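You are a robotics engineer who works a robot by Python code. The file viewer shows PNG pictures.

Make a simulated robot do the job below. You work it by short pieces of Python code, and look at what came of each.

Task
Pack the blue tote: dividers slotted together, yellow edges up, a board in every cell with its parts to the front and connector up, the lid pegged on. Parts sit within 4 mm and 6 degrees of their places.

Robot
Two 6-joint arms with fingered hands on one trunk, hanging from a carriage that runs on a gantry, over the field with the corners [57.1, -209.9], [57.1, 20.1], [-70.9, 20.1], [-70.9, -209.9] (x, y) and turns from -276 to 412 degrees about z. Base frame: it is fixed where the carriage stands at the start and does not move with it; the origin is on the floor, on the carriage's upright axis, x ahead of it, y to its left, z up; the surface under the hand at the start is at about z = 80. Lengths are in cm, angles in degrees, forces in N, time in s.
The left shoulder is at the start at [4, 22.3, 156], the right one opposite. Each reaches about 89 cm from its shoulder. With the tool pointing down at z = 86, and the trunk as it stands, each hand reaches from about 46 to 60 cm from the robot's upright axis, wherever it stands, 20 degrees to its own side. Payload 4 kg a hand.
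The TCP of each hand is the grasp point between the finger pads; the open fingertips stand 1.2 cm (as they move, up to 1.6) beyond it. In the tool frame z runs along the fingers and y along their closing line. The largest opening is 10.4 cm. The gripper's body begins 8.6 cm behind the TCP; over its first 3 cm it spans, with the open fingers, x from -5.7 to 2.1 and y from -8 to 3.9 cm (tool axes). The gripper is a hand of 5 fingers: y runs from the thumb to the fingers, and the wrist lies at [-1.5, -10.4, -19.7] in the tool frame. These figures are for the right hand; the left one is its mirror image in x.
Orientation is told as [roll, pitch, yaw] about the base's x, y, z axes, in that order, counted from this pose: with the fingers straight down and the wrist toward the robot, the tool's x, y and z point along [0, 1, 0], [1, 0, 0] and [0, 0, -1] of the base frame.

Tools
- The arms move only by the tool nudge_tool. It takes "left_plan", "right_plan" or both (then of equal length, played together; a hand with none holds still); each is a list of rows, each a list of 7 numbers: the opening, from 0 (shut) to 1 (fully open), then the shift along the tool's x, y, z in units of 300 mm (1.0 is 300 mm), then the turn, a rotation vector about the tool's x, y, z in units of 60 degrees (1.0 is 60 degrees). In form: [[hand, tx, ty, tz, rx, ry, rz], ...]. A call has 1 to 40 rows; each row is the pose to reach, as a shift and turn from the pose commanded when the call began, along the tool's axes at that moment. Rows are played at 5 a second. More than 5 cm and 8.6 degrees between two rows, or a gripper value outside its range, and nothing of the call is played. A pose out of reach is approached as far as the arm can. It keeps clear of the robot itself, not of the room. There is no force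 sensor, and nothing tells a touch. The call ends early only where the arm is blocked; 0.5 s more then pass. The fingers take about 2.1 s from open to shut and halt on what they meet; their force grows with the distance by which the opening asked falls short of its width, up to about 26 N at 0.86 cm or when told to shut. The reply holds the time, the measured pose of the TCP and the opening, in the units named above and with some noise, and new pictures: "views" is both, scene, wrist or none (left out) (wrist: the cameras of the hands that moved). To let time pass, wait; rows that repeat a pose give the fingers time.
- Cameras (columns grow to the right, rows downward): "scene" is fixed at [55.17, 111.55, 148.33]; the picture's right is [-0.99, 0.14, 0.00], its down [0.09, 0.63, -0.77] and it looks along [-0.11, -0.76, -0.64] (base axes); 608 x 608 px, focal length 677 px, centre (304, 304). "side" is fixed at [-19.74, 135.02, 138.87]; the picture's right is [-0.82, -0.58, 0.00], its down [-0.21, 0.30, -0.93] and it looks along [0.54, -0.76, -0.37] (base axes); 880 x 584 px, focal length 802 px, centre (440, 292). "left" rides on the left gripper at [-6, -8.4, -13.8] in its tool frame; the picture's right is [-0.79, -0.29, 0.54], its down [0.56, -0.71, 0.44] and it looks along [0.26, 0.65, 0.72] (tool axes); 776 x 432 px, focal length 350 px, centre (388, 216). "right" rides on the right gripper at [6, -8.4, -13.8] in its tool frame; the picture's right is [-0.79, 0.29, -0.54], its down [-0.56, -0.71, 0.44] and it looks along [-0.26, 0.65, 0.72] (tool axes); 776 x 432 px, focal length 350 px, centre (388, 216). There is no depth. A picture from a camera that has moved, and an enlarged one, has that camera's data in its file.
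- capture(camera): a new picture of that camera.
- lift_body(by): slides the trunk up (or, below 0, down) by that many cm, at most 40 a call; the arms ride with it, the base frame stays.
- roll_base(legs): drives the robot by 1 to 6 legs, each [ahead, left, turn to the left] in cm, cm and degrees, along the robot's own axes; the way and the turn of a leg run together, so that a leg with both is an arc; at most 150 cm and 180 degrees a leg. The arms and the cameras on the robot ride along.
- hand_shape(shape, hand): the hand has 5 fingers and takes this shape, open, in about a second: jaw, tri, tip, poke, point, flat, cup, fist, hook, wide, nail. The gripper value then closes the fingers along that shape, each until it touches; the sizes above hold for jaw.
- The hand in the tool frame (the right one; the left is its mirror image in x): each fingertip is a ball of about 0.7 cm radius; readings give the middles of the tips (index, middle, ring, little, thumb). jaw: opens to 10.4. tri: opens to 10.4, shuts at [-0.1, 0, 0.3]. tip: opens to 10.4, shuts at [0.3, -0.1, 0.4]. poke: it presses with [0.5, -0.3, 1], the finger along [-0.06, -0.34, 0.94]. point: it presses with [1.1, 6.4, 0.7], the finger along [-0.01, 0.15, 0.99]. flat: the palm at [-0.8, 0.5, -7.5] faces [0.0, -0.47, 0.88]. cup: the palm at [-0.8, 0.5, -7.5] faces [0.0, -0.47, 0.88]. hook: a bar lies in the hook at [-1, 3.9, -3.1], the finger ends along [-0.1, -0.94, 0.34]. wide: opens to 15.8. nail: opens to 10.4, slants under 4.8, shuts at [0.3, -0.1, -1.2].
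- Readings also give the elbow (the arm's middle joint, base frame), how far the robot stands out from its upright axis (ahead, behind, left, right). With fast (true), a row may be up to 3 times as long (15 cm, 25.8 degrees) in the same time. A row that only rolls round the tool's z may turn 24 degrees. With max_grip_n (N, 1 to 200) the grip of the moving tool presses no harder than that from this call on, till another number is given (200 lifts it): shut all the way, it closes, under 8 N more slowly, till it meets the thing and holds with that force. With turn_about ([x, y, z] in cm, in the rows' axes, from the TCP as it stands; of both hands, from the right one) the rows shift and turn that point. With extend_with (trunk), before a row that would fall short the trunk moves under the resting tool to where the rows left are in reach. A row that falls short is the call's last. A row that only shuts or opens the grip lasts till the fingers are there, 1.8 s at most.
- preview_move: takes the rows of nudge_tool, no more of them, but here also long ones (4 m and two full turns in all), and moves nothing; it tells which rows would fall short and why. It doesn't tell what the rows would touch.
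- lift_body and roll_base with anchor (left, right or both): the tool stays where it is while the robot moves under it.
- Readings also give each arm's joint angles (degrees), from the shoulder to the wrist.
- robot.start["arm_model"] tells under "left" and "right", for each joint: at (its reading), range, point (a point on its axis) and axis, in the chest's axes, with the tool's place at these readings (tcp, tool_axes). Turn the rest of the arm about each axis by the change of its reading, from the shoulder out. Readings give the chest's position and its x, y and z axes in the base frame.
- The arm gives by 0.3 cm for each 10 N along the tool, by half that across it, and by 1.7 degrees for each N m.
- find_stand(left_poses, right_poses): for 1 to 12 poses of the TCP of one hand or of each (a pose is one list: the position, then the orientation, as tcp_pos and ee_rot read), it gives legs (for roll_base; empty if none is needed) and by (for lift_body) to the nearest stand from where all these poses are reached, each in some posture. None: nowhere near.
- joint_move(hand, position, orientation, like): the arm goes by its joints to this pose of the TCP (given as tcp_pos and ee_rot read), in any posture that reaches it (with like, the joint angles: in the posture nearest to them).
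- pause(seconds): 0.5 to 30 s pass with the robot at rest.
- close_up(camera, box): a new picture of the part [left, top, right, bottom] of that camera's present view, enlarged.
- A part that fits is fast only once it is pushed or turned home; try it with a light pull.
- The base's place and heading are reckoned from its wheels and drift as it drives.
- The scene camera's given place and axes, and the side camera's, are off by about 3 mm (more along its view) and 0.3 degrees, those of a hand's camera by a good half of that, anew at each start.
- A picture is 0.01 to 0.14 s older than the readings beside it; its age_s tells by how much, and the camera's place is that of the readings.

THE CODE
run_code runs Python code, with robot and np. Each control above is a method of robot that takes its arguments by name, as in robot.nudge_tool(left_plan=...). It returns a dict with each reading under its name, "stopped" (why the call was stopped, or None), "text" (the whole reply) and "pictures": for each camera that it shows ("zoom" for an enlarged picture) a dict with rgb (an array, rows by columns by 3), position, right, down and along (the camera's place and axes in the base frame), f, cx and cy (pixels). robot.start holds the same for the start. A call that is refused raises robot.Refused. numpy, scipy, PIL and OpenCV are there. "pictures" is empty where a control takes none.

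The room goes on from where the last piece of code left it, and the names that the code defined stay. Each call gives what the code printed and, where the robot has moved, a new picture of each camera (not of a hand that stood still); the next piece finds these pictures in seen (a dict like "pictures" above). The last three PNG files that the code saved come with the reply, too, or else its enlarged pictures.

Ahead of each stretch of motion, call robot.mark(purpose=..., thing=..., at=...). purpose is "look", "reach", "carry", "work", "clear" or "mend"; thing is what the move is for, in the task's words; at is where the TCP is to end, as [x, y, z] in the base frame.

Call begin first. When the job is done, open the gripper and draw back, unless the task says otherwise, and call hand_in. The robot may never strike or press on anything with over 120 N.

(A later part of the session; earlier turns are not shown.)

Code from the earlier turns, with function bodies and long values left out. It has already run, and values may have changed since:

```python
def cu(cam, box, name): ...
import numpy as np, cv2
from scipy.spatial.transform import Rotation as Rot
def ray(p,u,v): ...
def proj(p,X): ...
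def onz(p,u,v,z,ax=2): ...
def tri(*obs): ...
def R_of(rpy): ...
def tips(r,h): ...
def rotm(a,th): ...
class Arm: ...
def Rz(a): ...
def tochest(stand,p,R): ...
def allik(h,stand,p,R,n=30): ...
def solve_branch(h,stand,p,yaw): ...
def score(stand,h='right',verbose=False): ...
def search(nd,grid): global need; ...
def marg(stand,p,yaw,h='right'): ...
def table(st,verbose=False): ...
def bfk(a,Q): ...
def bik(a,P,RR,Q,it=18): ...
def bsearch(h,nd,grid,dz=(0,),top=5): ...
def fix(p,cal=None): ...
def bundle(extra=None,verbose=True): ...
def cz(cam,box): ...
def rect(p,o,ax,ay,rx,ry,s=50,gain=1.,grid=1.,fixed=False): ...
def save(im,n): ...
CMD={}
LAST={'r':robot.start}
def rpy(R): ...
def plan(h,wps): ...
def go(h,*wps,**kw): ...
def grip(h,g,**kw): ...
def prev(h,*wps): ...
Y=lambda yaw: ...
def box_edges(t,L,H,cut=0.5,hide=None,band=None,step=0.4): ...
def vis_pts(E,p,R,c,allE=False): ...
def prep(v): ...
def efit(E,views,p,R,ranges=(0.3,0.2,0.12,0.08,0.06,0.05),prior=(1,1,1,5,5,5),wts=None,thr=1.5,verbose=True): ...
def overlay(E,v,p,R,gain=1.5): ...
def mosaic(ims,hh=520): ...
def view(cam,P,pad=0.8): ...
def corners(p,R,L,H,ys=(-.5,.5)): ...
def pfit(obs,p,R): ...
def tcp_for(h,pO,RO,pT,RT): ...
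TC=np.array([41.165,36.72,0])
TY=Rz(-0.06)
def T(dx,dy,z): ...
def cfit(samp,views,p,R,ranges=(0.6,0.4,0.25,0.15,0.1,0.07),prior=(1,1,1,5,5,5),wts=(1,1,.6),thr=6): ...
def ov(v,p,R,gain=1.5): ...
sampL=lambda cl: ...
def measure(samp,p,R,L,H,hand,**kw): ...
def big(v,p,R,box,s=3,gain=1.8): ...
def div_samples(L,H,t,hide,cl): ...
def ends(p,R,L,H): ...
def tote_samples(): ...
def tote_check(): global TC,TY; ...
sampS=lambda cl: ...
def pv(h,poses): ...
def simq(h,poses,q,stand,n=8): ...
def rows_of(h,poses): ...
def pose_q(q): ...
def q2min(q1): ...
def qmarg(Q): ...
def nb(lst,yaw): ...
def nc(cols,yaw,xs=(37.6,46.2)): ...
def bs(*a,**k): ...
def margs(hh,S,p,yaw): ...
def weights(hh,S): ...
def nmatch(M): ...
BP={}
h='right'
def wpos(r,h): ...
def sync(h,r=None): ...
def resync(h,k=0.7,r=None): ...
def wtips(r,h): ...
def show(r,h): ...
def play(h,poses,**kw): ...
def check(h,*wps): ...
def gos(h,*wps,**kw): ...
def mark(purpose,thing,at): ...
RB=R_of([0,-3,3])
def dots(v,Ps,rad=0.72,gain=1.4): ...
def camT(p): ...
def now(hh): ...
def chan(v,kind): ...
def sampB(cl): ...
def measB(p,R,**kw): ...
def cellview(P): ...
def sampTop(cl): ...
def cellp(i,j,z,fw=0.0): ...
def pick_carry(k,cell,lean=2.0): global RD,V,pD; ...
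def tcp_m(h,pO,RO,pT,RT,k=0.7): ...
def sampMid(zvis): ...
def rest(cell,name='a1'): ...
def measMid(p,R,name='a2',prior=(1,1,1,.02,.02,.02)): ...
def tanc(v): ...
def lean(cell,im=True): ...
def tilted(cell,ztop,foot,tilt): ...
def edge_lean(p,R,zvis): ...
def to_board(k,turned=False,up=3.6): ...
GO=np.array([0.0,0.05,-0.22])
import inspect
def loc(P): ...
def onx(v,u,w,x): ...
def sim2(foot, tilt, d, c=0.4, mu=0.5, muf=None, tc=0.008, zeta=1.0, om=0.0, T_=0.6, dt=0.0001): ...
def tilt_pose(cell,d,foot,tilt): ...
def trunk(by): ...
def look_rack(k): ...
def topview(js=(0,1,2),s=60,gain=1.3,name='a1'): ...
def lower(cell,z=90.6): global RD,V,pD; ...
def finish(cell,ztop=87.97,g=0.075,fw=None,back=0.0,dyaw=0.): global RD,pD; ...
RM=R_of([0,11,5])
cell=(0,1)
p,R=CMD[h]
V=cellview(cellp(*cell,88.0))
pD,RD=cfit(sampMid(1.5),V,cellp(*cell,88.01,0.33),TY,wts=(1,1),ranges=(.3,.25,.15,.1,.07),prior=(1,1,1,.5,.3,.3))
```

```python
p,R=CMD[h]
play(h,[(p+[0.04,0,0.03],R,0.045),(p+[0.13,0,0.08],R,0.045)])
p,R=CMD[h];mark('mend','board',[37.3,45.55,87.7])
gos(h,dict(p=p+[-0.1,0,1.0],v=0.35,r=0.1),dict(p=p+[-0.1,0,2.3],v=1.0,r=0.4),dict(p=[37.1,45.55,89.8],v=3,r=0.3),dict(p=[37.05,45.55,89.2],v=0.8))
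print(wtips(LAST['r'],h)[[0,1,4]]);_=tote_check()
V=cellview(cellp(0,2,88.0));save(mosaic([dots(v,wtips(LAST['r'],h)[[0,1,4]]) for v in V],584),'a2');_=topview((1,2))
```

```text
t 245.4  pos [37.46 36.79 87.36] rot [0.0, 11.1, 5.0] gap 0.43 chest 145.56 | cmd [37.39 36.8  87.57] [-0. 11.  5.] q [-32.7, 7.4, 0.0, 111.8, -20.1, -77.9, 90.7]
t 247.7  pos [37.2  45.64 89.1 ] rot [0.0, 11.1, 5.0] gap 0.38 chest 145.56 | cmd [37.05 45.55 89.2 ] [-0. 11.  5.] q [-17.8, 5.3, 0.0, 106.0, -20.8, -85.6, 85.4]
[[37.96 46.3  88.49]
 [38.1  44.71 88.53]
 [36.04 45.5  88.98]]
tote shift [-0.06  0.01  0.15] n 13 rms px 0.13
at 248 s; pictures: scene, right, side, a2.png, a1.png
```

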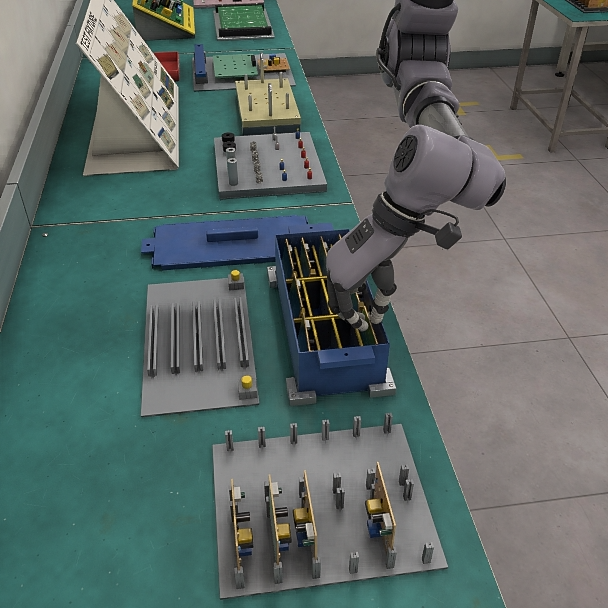

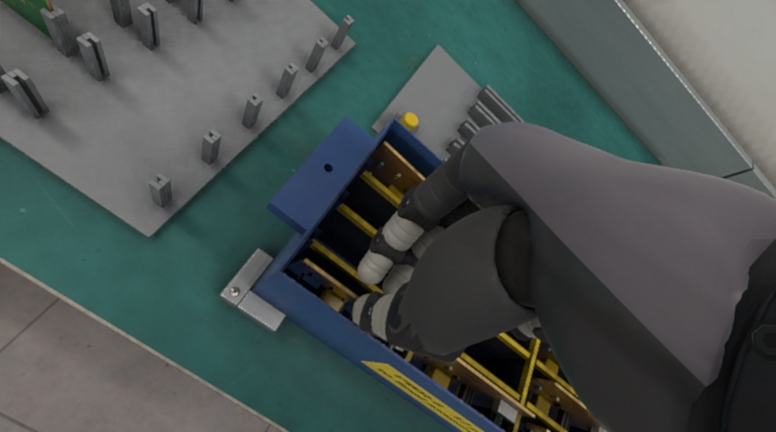

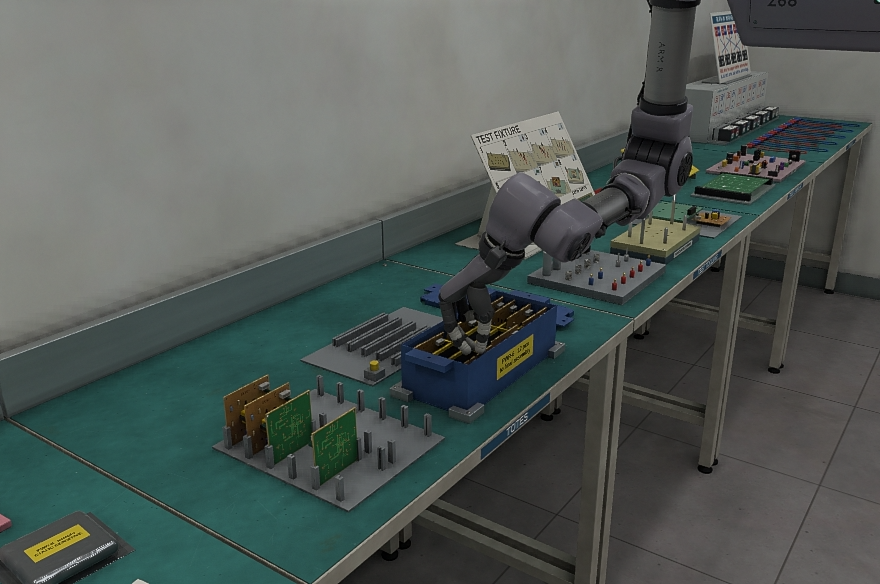

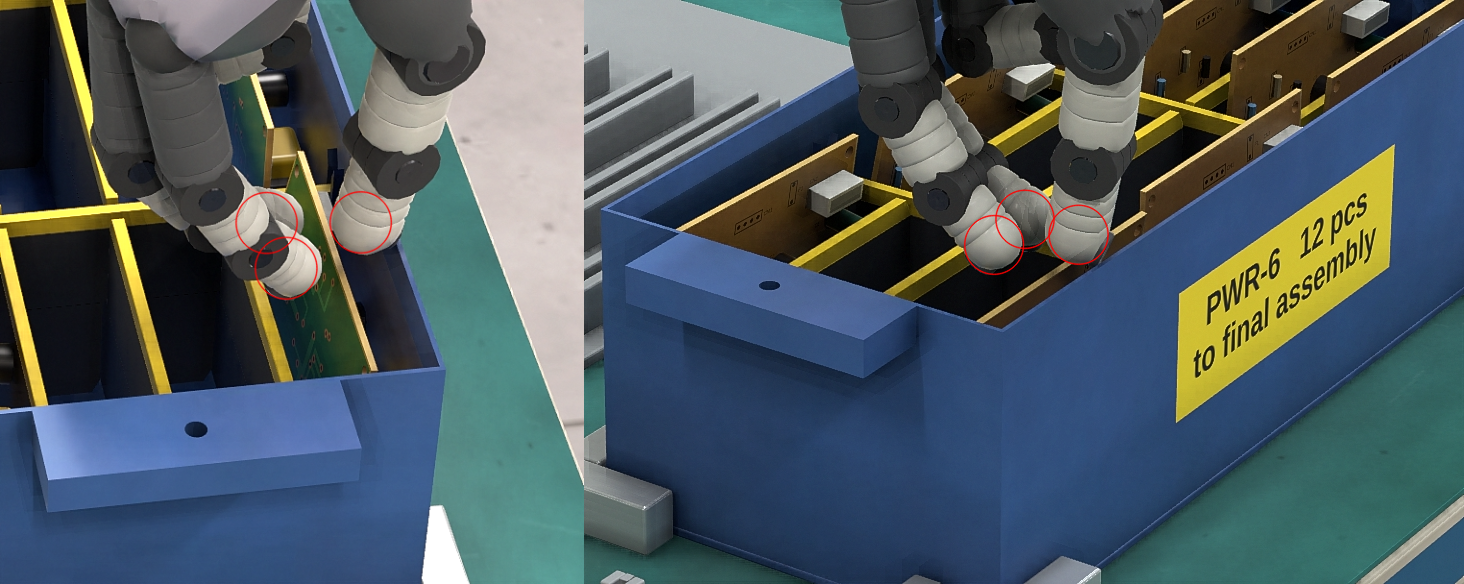

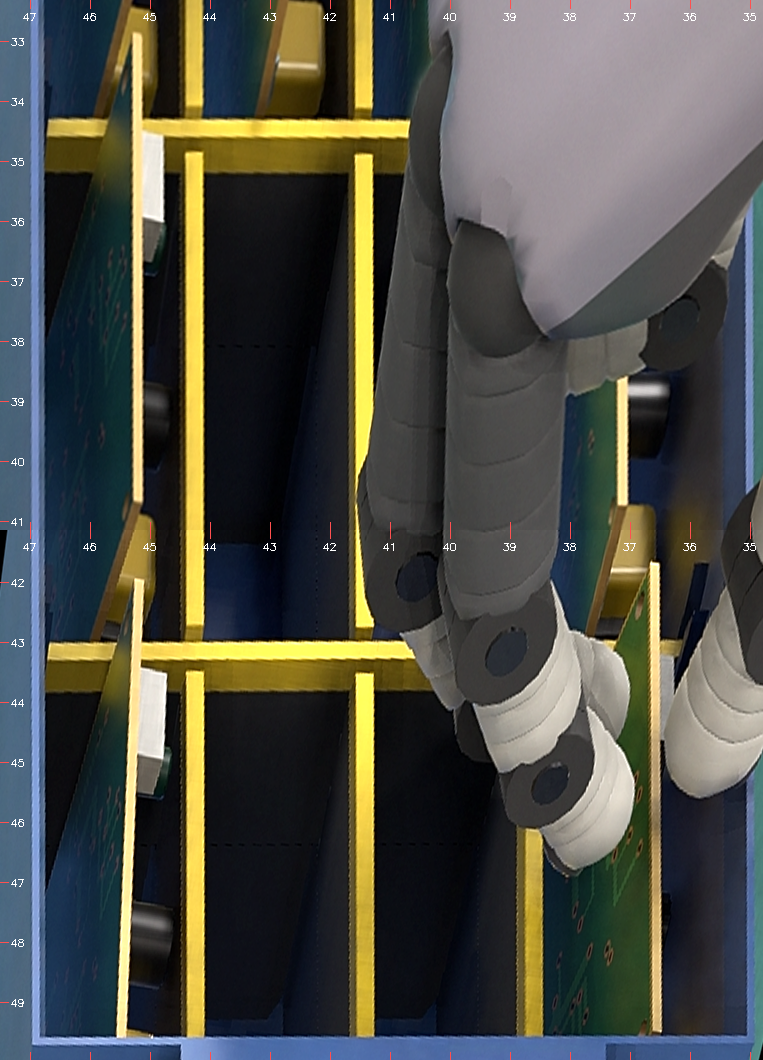

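```python
cell=(0,2)
gos(h,dict(p=[37.08,45.55,88.55],v=0.35,r=0.05),dict(p=[37.35,45.55,88.33],v=0.2,r=0.05),dict(p=[37.48,45.55,87.87],v=0.3))
print(wtips(LAST['r'],h)[[0,1,4]]);_=tote_check()
V=cellview(cellp(0,2,88.0));save(mosaic([dots(v,wtips(LAST['r'],h)[[0,1,4]]) for v in V],584),'a2')
```

```text
t 249.5  pos [37.58 45.69 87.81] rot [0.0, 11.1, 5.0] gap 0.52 chest 145.56 | cmd [37.48 45.55 87.87] [-0. 11.  5.] q [-17.6, 5.7, 0.0, 103.4, -20.5, -83.4, 86.4]
[[38.34 46.35 87.2 ]
 [38.48 44.76 87.24]
 [36.39 45.44 87.65]]
tote shift [-0.06  0.01  0.15] n 13 rms px 0.13
at 249 s; pictures: scene, right, side, a2.png
```

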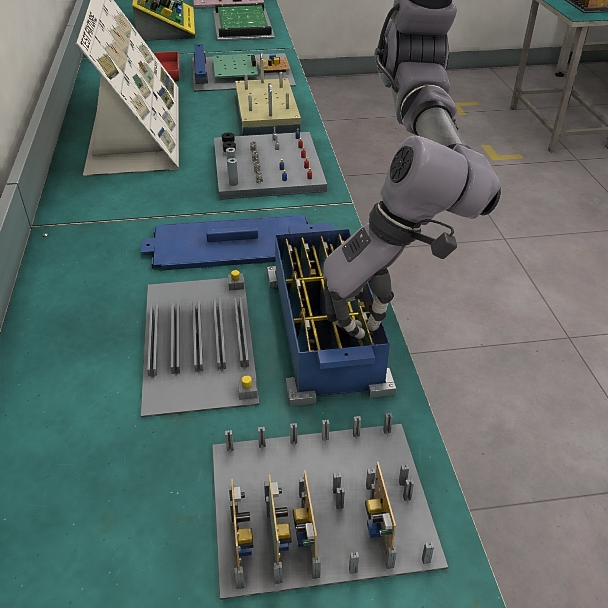

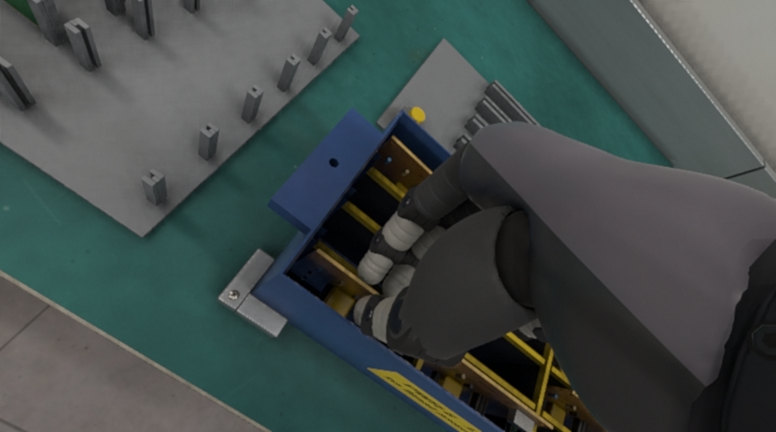

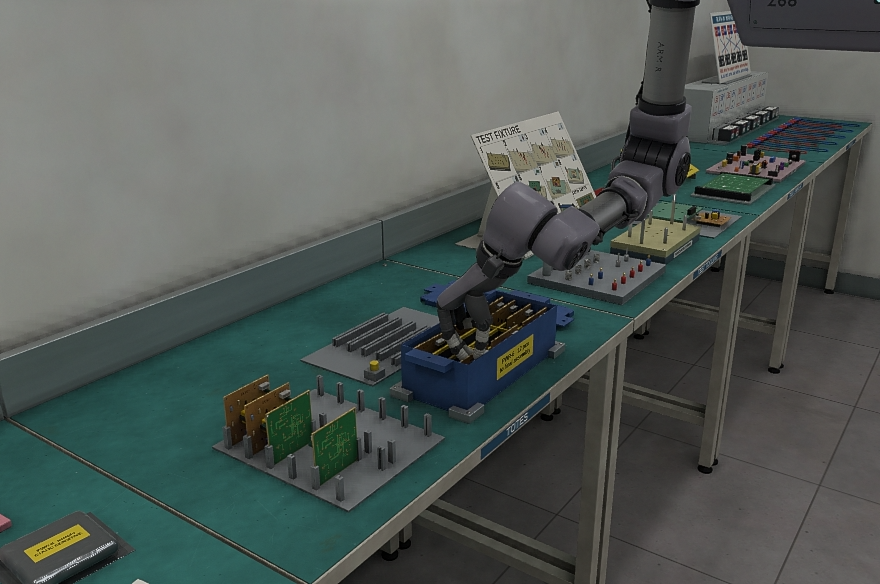

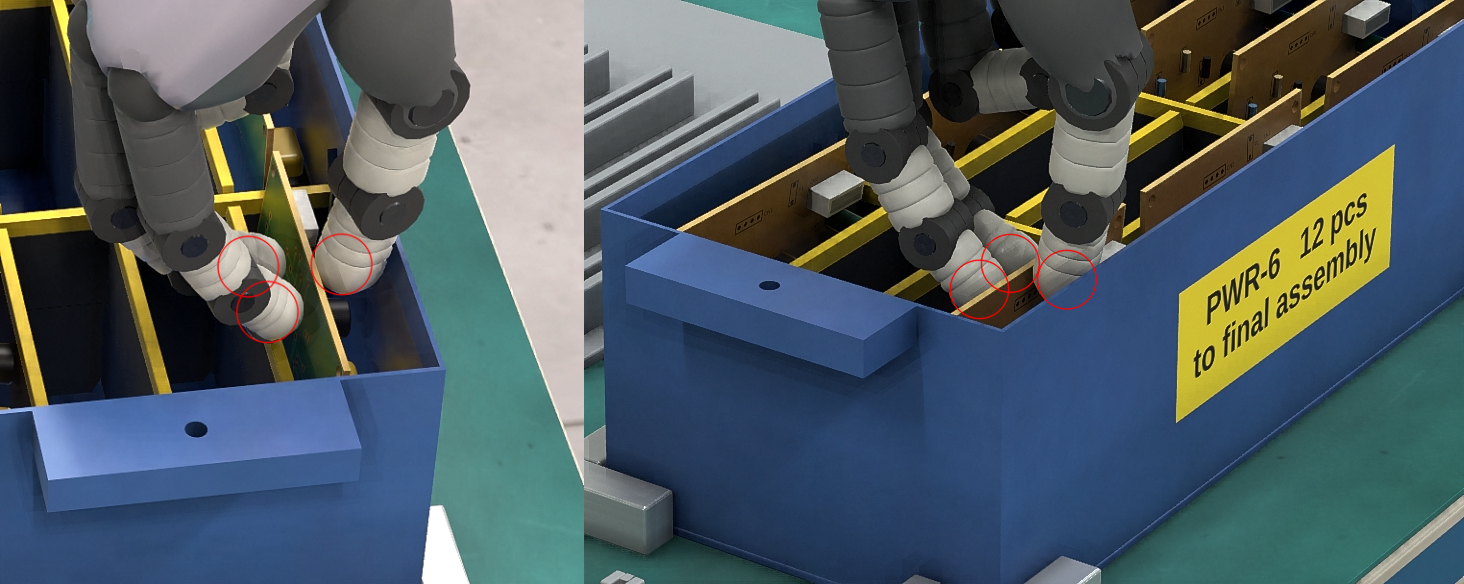

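```python
grip(h,0.0);p,R=CMD[h]
gos(h,dict(p=p+[-0.1,0,0.4],v=0.4,r=0.05),dict(p=p+[-0.22,0,0.3],v=0.3,r=0.05),dict(p=p+[-0.24,0,-0.33],v=0.3))
print(wtips(LAST['r'],h)[[0,1,4]]);_=tote_check()
V=cellview(cellp(*cell,88.0))
save(mosaic([v['rgb'] for v in V],584),'a3');_=topview((1,2))
```

```text
t 250.8  pos [37.63 45.69 87.82] rot [0.1, 10.9, 5.1] gap 0.01 chest 145.56 | cmd [37.48 45.55 87.87] [-0. 11.  5.] q [-17.6, 5.7, 0.0, 103.3, -20.6, -83.3, 86.4]
t 252.1  pos [37.44 45.61 87.81] rot [0.1, 10.8, 5.1] gap 0.01 chest 145.58 | cmd [37.24 45.55 87.54] [-0. 11.  5.] q [-17.6, 5.2, 0.0, 103.1, -21.3, -83.0, 86.4]
[[37.73 46.29 87.28]
 [37.87 44.64 87.43]
 [36.83 45.58 87.68]]
tote shift [-0.06  0.02  0.17] n 13 rms px 0.13
at 252 s; pictures: scene, right, side, a3.png, a1.png
```

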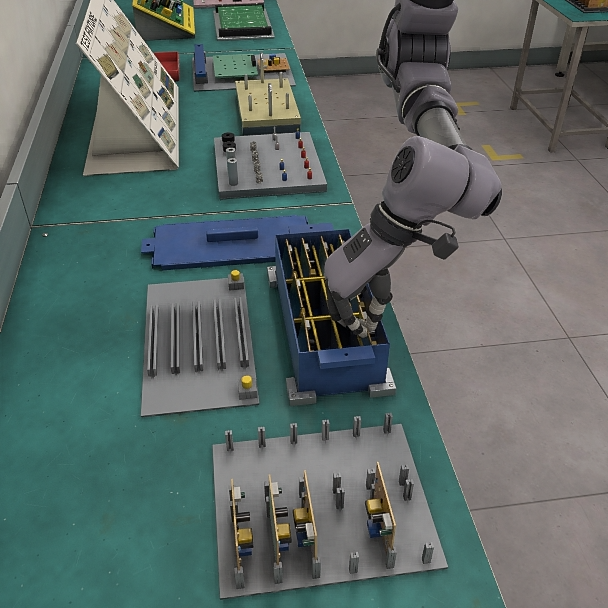

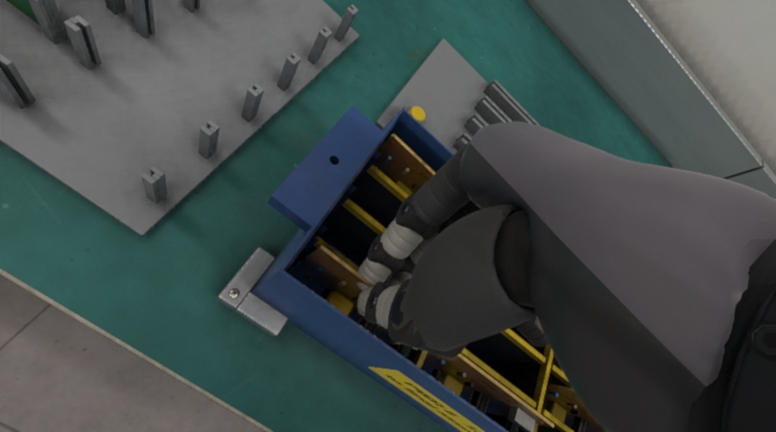

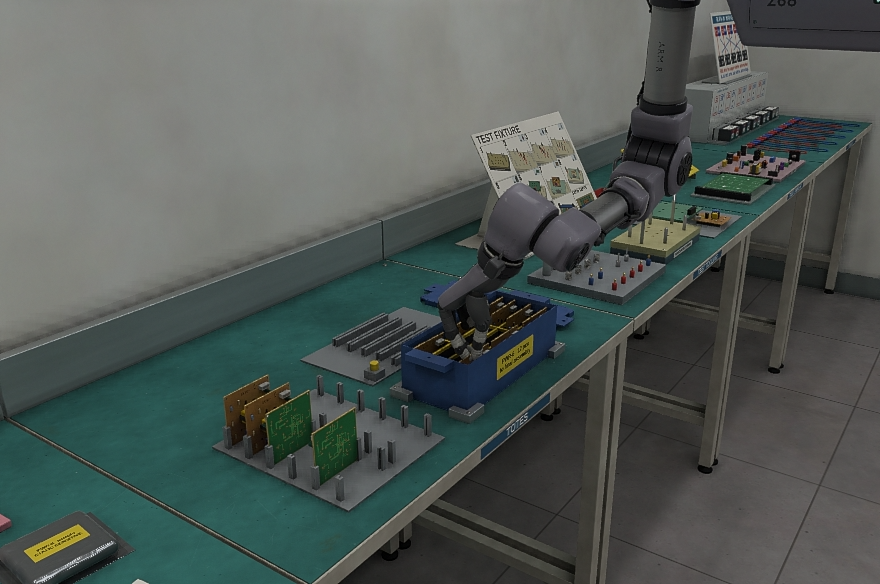

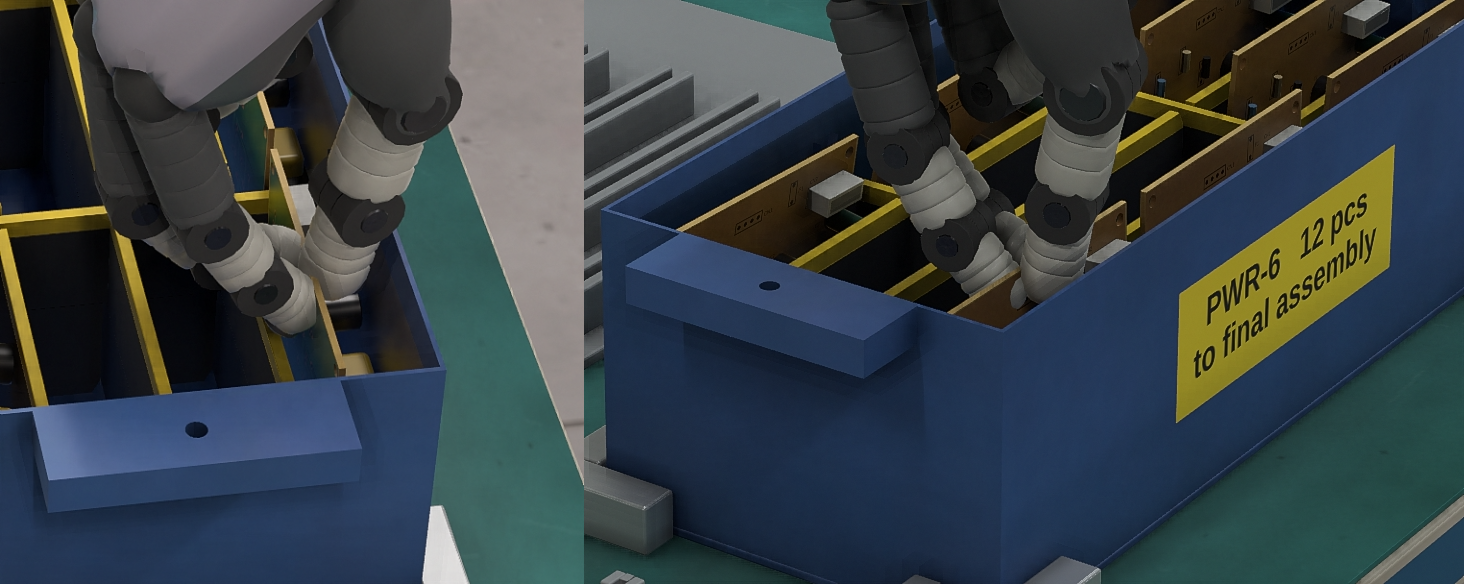

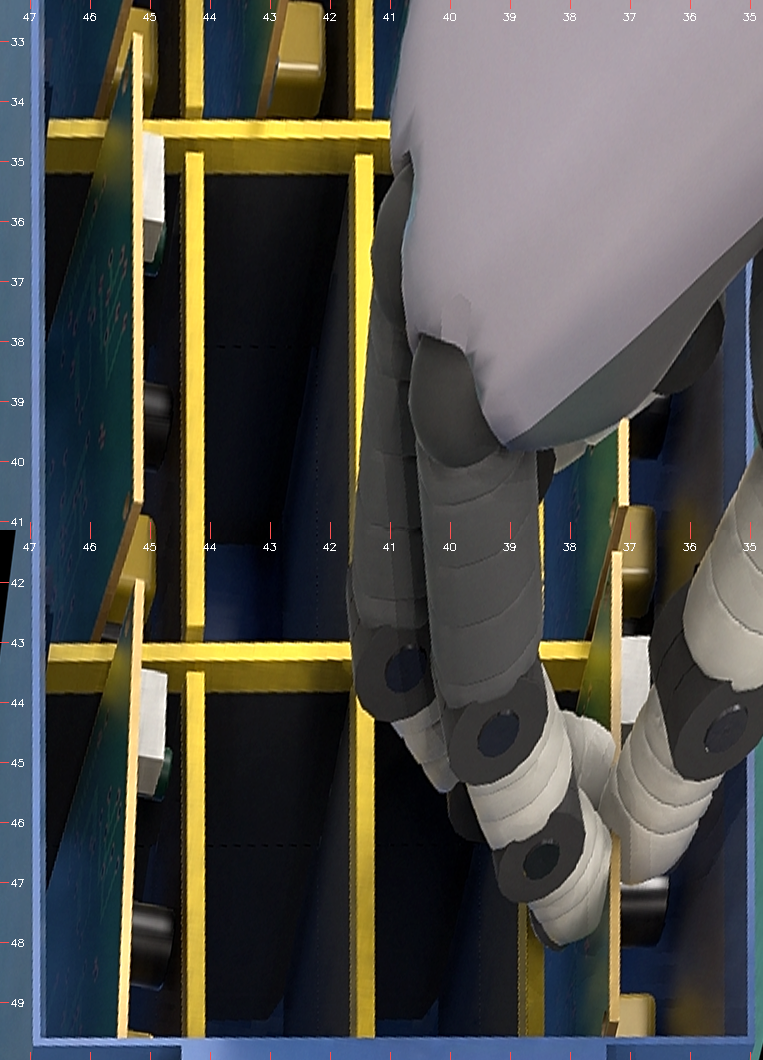

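```python
p,R=CMD[h];mark('clear','board',p+[0,0,3])
play(h,[(p+[0.04,0,0.03],R,0.045),(p+[0.13,0,0.08],R,0.045)])
p,R=CMD[h];k=(1,1);P=BP[k];mark('reach','board',P+GO)
gos(h,dict(p=p+[-0.1,0,1.0],v=0.35,r=0.1),dict(p=p+[-0.1,0,3.8],v=1.6,r=1.0),dict(p=[48.5,64.5,97.5],R=RB,g=0.13,v=4))
r=trunk(-5)
gos(h,dict(p=P+GO+[0,0,3.8],R=RB,g=0.13,v=3.5,r=1.2),dict(p=P+GO+[0,0,1.7],v=1.5))
look_rack(k);_=tote_check();lean((0,1));lean((0,2));_=topview((1,2),name='a2')
```

```text
t 253.6  pos [37.26 45.55 87.63] rot [0.1, 11.1, 5.1] gap 0.59 chest 145.56 | cmd [37.37 45.55 87.62] [-0. 11.  5.] q [-17.6, 5.4, 0.0, 103.0, -20.7, -83.0, 86.5]
t 256.5  pos [48.5  64.62 97.55] rot [-0.1, -3.0, 3.0] gap 1.25 chest 145.56 | cmd [48.5 64.5 97.5] [ 0. -3.  3.] q [15.8, 11.7, 0.0, 77.6, -28.4, -87.7, 81.6]
t 257.7  pos [48.49 64.64 92.74] rot [0.1, -3.2, 3.0] gap 1.25 chest 140.61 | cmd [48.5 64.5 92.5] [ 0. -3.  3.] q [15.8, 11.7, 0.0, 77.4, -28.4, -87.4, 81.8]
t 259.2  pos [52.65 71.91 89.98] rot [0.1, -3.2, 3.0] gap 1.25 chest 140.6 | cmd [52.64 71.76 89.64] [-0. -3.  3.] q [32.7, 12.6, 0.0, 45.4, -30.0, -72.3, 86.2]
[[54.03 72.64 89.65]
 [54.   70.95 89.57]
 [51.32 71.78 89.61]] [52.64 71.71 88.16]
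tote shift [-0.06  0.01  0.16] n 9 rms px 0.13
(0, 1) {'top': -0.45, 'y': -0.12, 'yaw': 0.08, 'lean_edge': 12.6, 'lean_corner': 4.07, 'lean_from_top': 0.91}
(0, 2) {'top': -1.14, 'y': -0.9, 'yaw': 1.15, 'lean_edge': 0.81, 'lean_corner': 10.68, 'lean_from_top': 11.14}
at 259 s; pictures: scene, right, left, side, a1.png, a2.png
```

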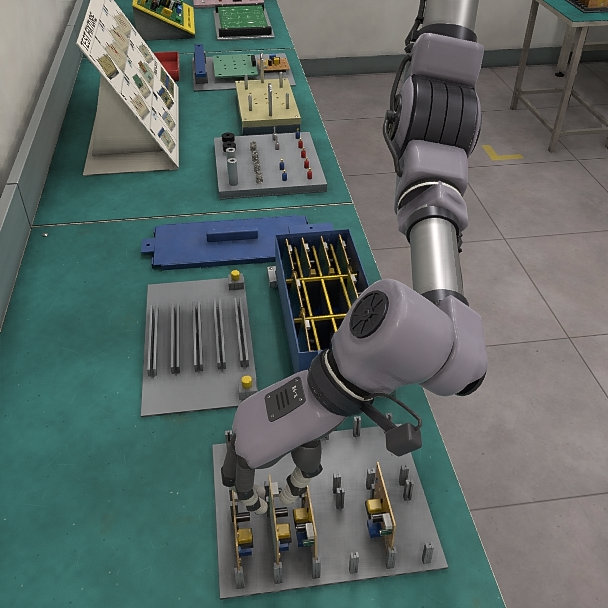

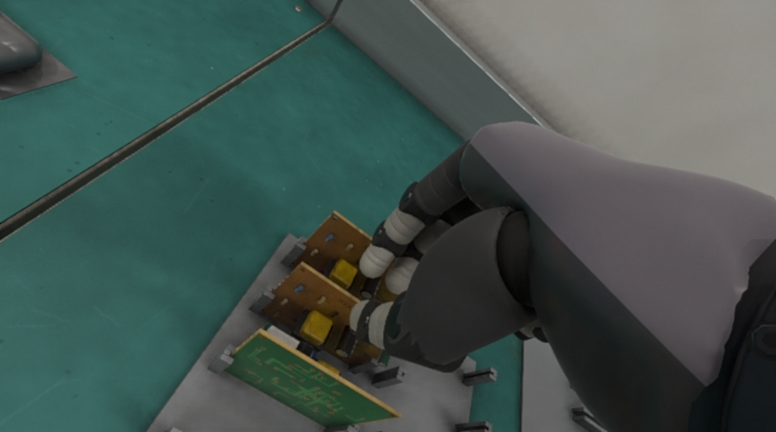

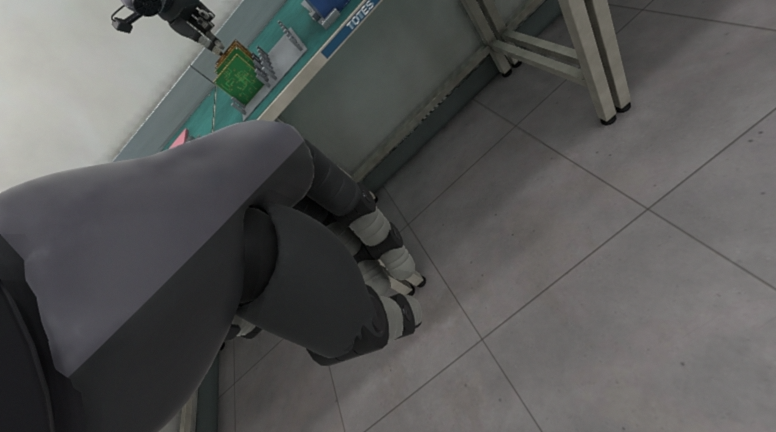

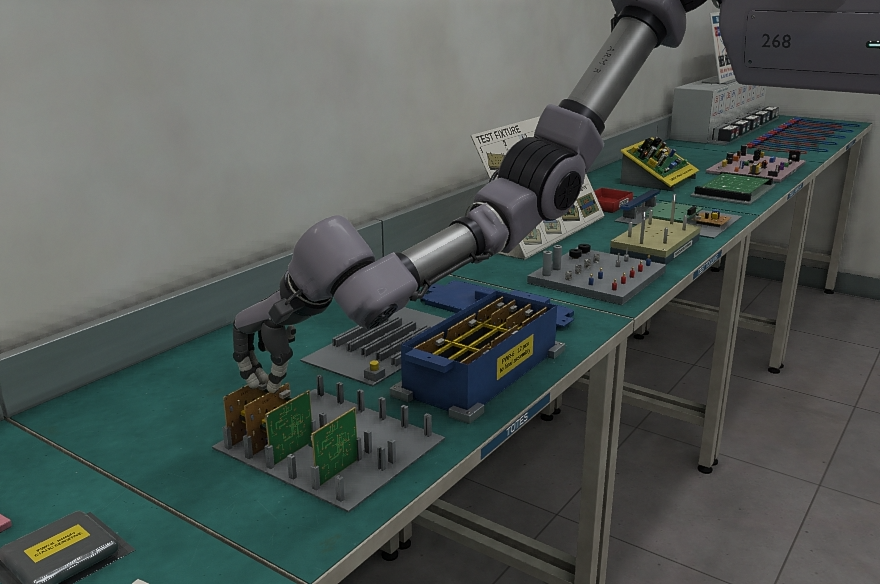

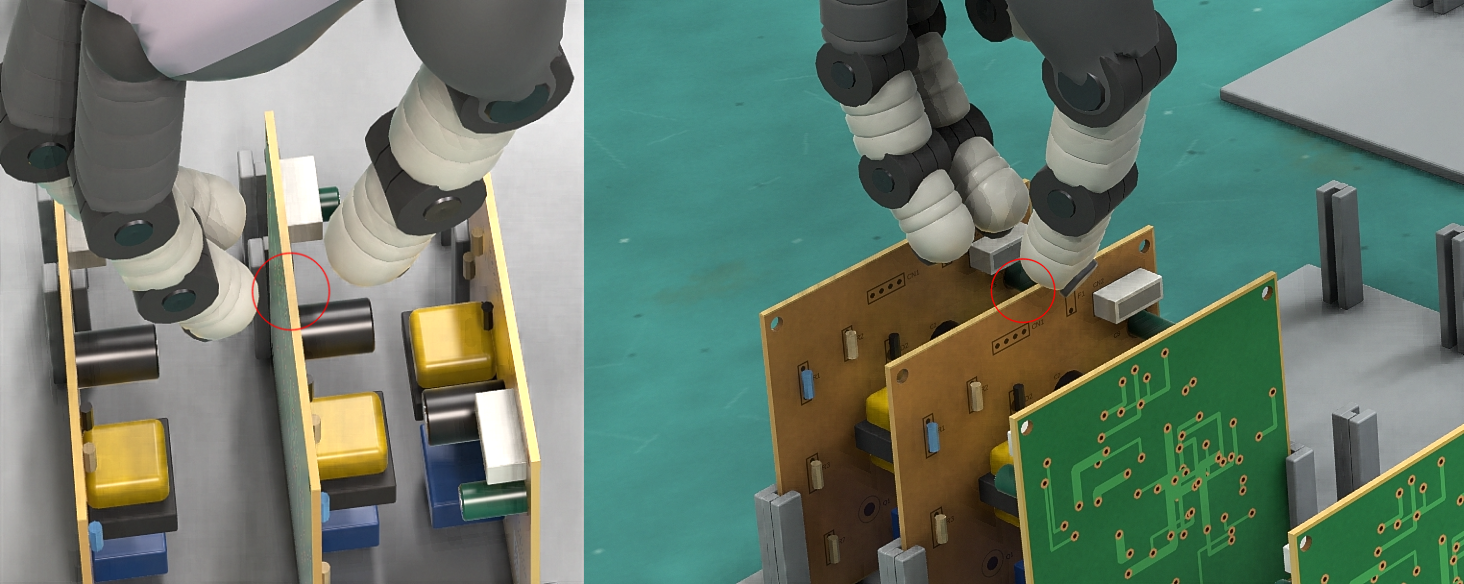

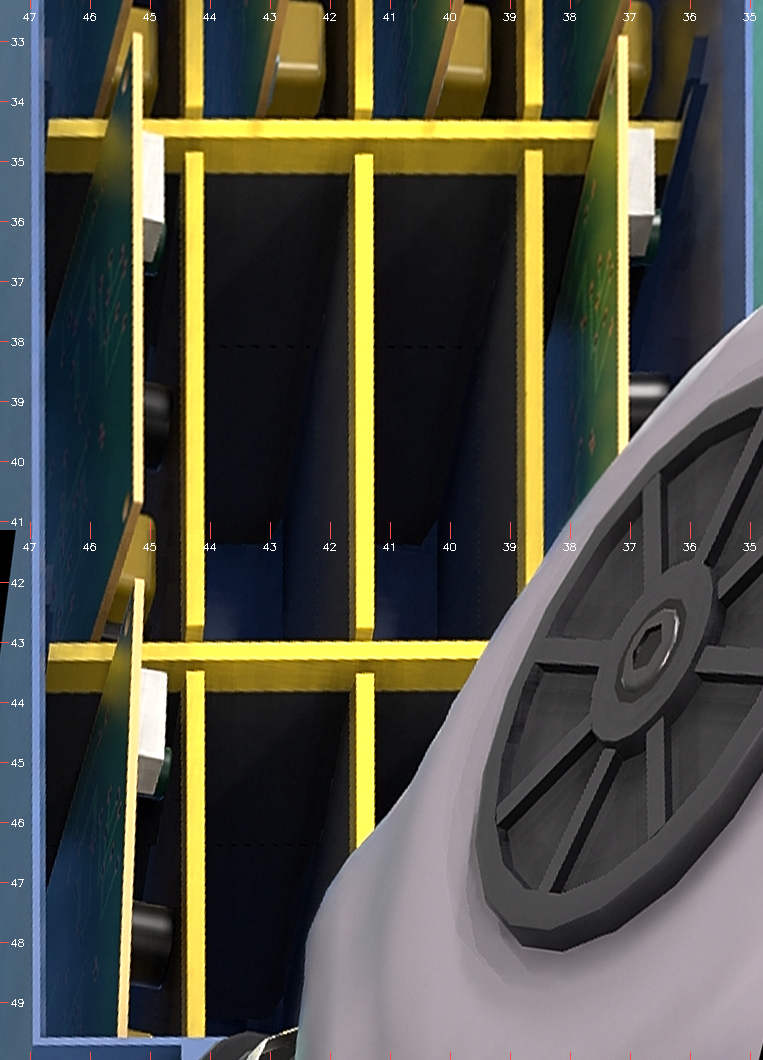

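```python
cell=(1,1)
pick_carry(k,cell,lean=2.0)
print(wtips(LAST['r'],h)[[0,1,4]]);lean((0,2));_=topview((2,),name='a2')
```

```text
t 260.4  pos [52.66 71.8  87.83] rot [0.1, -3.2, 3.0] gap 1.25 chest 140.6 | cmd [52.64 71.76 87.94] [-0. -3.  3.] q [33.7, 12.3, 0.0, 39.8, -31.4, -68.2, 88.9]
t 261.5  pos [52.77 71.86 87.91] rot [0.1, -3.2, 3.0] gap 0.01 chest 140.6 | cmd [52.64 71.76 87.94] [-0. -3.  3.] q [33.7, 12.3, 0.0, 39.6, -31.4, -68.2, 89.0]
t 265.3  pos [40.44 36.74 96.42] rot [0.0, -4.6, 3.1] gap 0.01 chest 140.6 | cmd [40.49 36.83 96.47] [-0.1 -5.   3.1] q [-33.4, 5.1, 0.0, 130.8, -37.5, -94.1, 83.6]
fit [40.15 36.7  96.75] rpy [-0.06  0.31  0.14] [(122, 0.02), (103, 0.017)]
bottom ends [40.12 32.79 89.07] [40.1  40.59 89.06]
target [40.41 36.73 96.7 ]
[[40.83 37.37 95.94]
 [40.98 35.78 96.15]
 [39.91 36.75 96.23]]
(0, 2) {'top': -0.53, 'y': -0.1, 'yaw': 0.07, 'lean_edge': 3.26, 'lean_corner': -0.79, 'lean_from_top': 2.07}
at 265 s; pictures: scene, right, side, a1.png, a2.png
```

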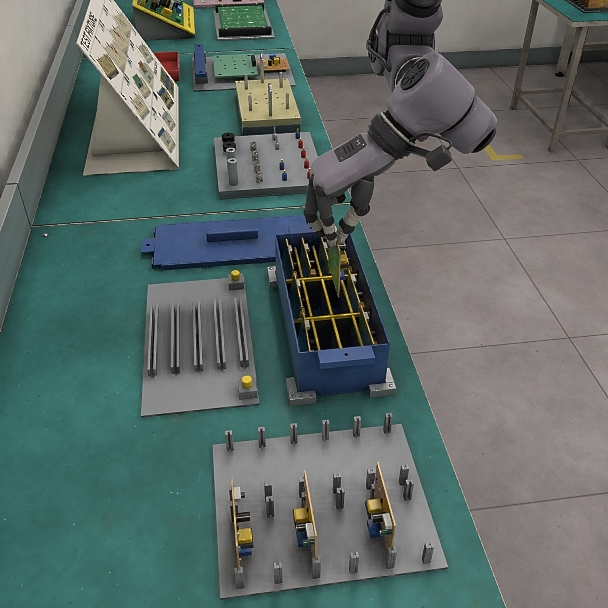

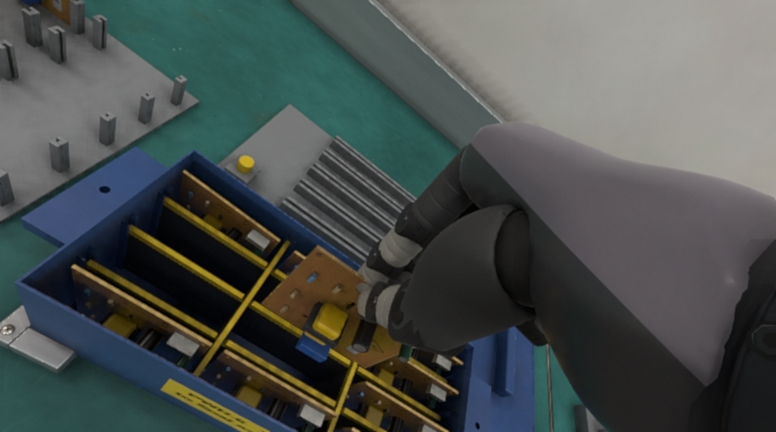

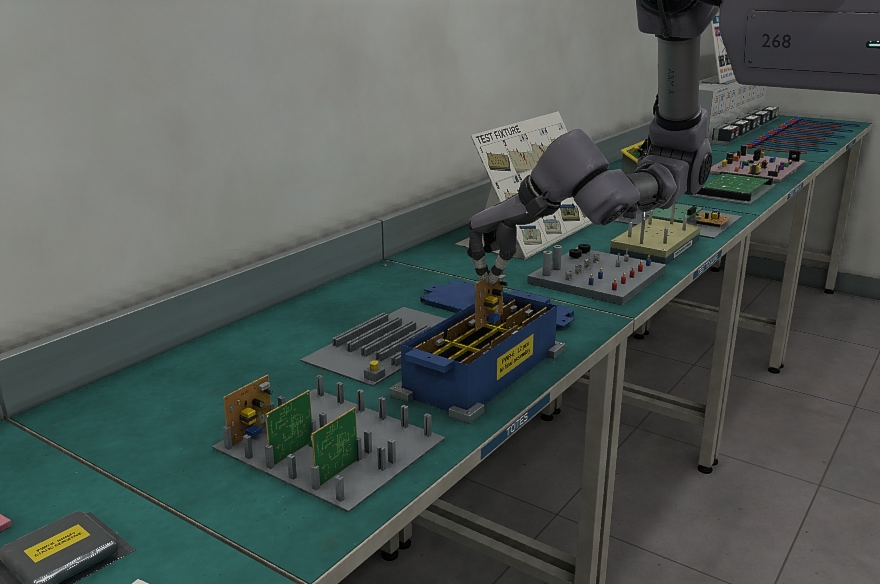

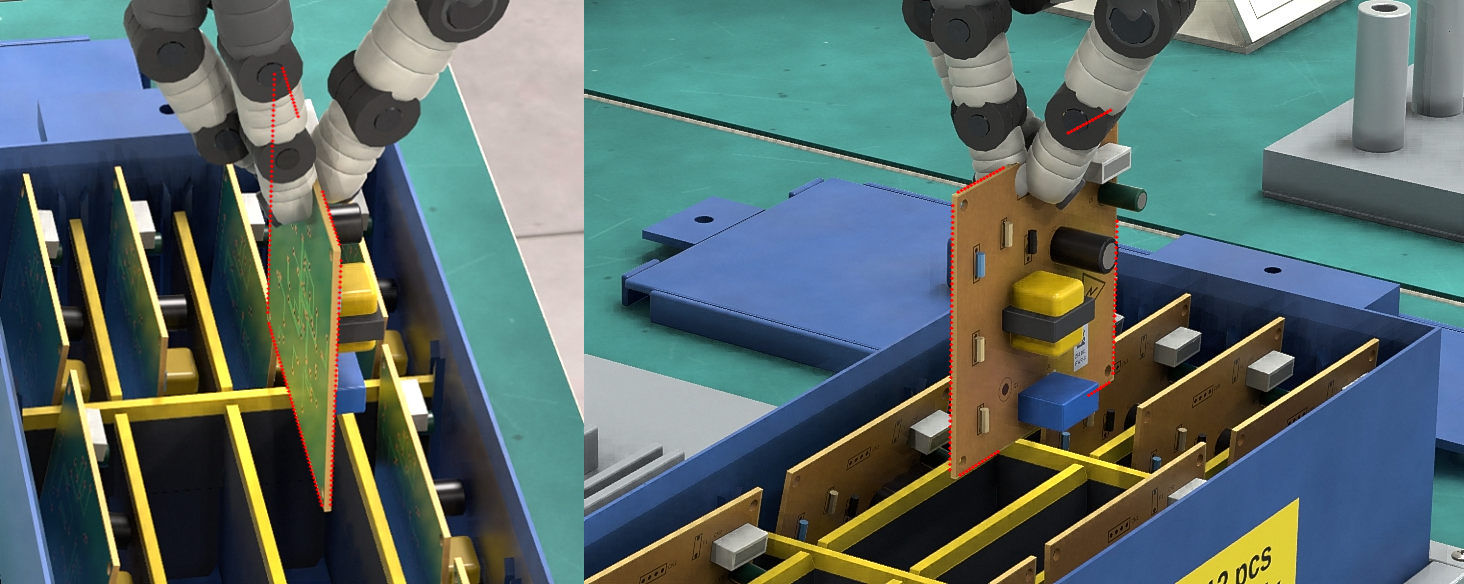

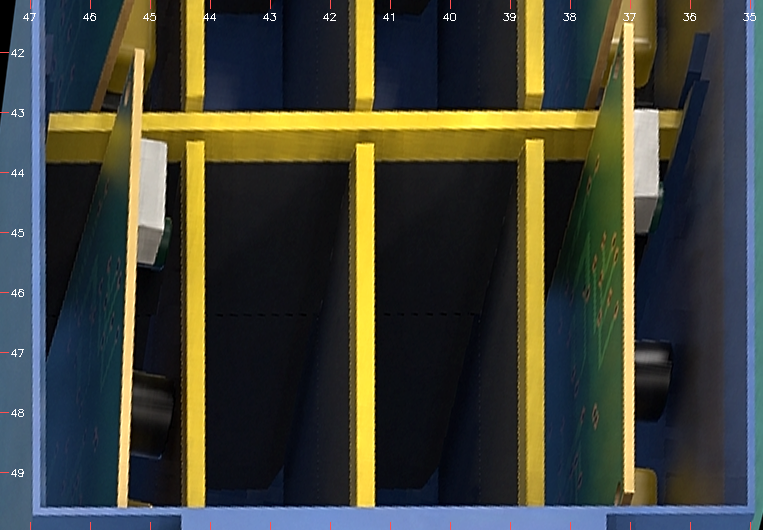

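```python
def setdown(cell,fw=0.35,tilt=4.0,ztop=87.92):
    global pD,RD
    r=gos(h,dict(tcp_for(h,pD,RD,cellp(*cell,ztop,fw),TY@Rot.from_euler('y',tilt,degrees=True).as_matrix()),v=0.7))
    V=cellview(cellp(*cell,88.0))
    pD,RD=cfit(sampMid(1.5 if cell[1]<2 else 0.2),V,cellp(*cell,88.01,fw),TY,wts=(1,1),ranges=(.25,.15,.1,.07),prior=(1,.1,1,.3,.1,.3));print('wanted',cellp(*cell,88.01,fw))
    save(mosaic([ov(v,pD,RD) for v in V],584),'a3');topview((cell[1],),name='a1');_=tote_check()
def letgo(g=0.06):
    p,R=CMD[h];mark('clear','board',p+[0,0,3.6]);grip(h,g)
def to_board(k,turned=False,up=3.6,last=True):
    P=BP[k];p,R=CMD[h];mark('reach','board',P+GO)
    z=max(p[2]+up,91.2)
    wp=[dict(p=p+[-0.05,0,1.0],v=0.45,r=0.15),dict(p=[p[0],p[1],z],v=1.8,r=1.0),dict(p=P+GO+[0,0,3.8],R=RB,g=0.13,v=4,r=1.2),dict(p=P+GO+[0,0,1.7],v=1.5)]
    if turned: wp.insert(2,dict(p=np.r_[(p+P)[:2]/2,z+0.3],R=R_of([0,-4,93]),g=0.13,v=4,r=5))
    return gos(h,*wp)
lower(cell)
if abs(pD[0]-cellp(*cell,90,0.12)[0])<0.3 and abs(pD[1]-cellp(*cell,90)[1])<0.4 and abs(pD[2]-90.6)<0.3: setdown(cell)
```

```text
t 267.0  pos [40.52 36.74 90.16] rot [-0.2, -5.2, 3.1] gap 0.01 chest 140.6 | cmd [40.65 36.8  90.29] [-0.  -5.4  3.1] q [-33.8, 4.2, 0.0, 118.8, -38.9, -84.1, 90.7]
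fit [40.36 36.72 90.4 ] rpy [-0.01 -0.02 -0.7 ] [(43, 0.021), (47, 0.007)]
bottom ends [40.32 32.82 82.72] [40.41 40.62 82.72]
target [40.34 36.73 90.6 ]
t 268.4  pos [40.21 36.8  87.71] rot [0.3, -1.3, 3.6] gap 0.01 chest 140.61 | cmd [40.39 36.81 87.79] [ 0.2 -1.4  3.8] q [-34.0, 6.1, 0.0, 116.4, -33.5, -81.7, 92.4]
fit [40.14 36.86 88.08] rpy [ 0.05  0.03 -0.32] [(42, 0.013), (39, 0.009)]
wanted [40.11 36.73 88.01]
tote shift [-0.06  0.01  0.17] n 10 rms px 0.1
at 268 s; pictures: scene, right, side, a2.png, a3.png, a1.png
```

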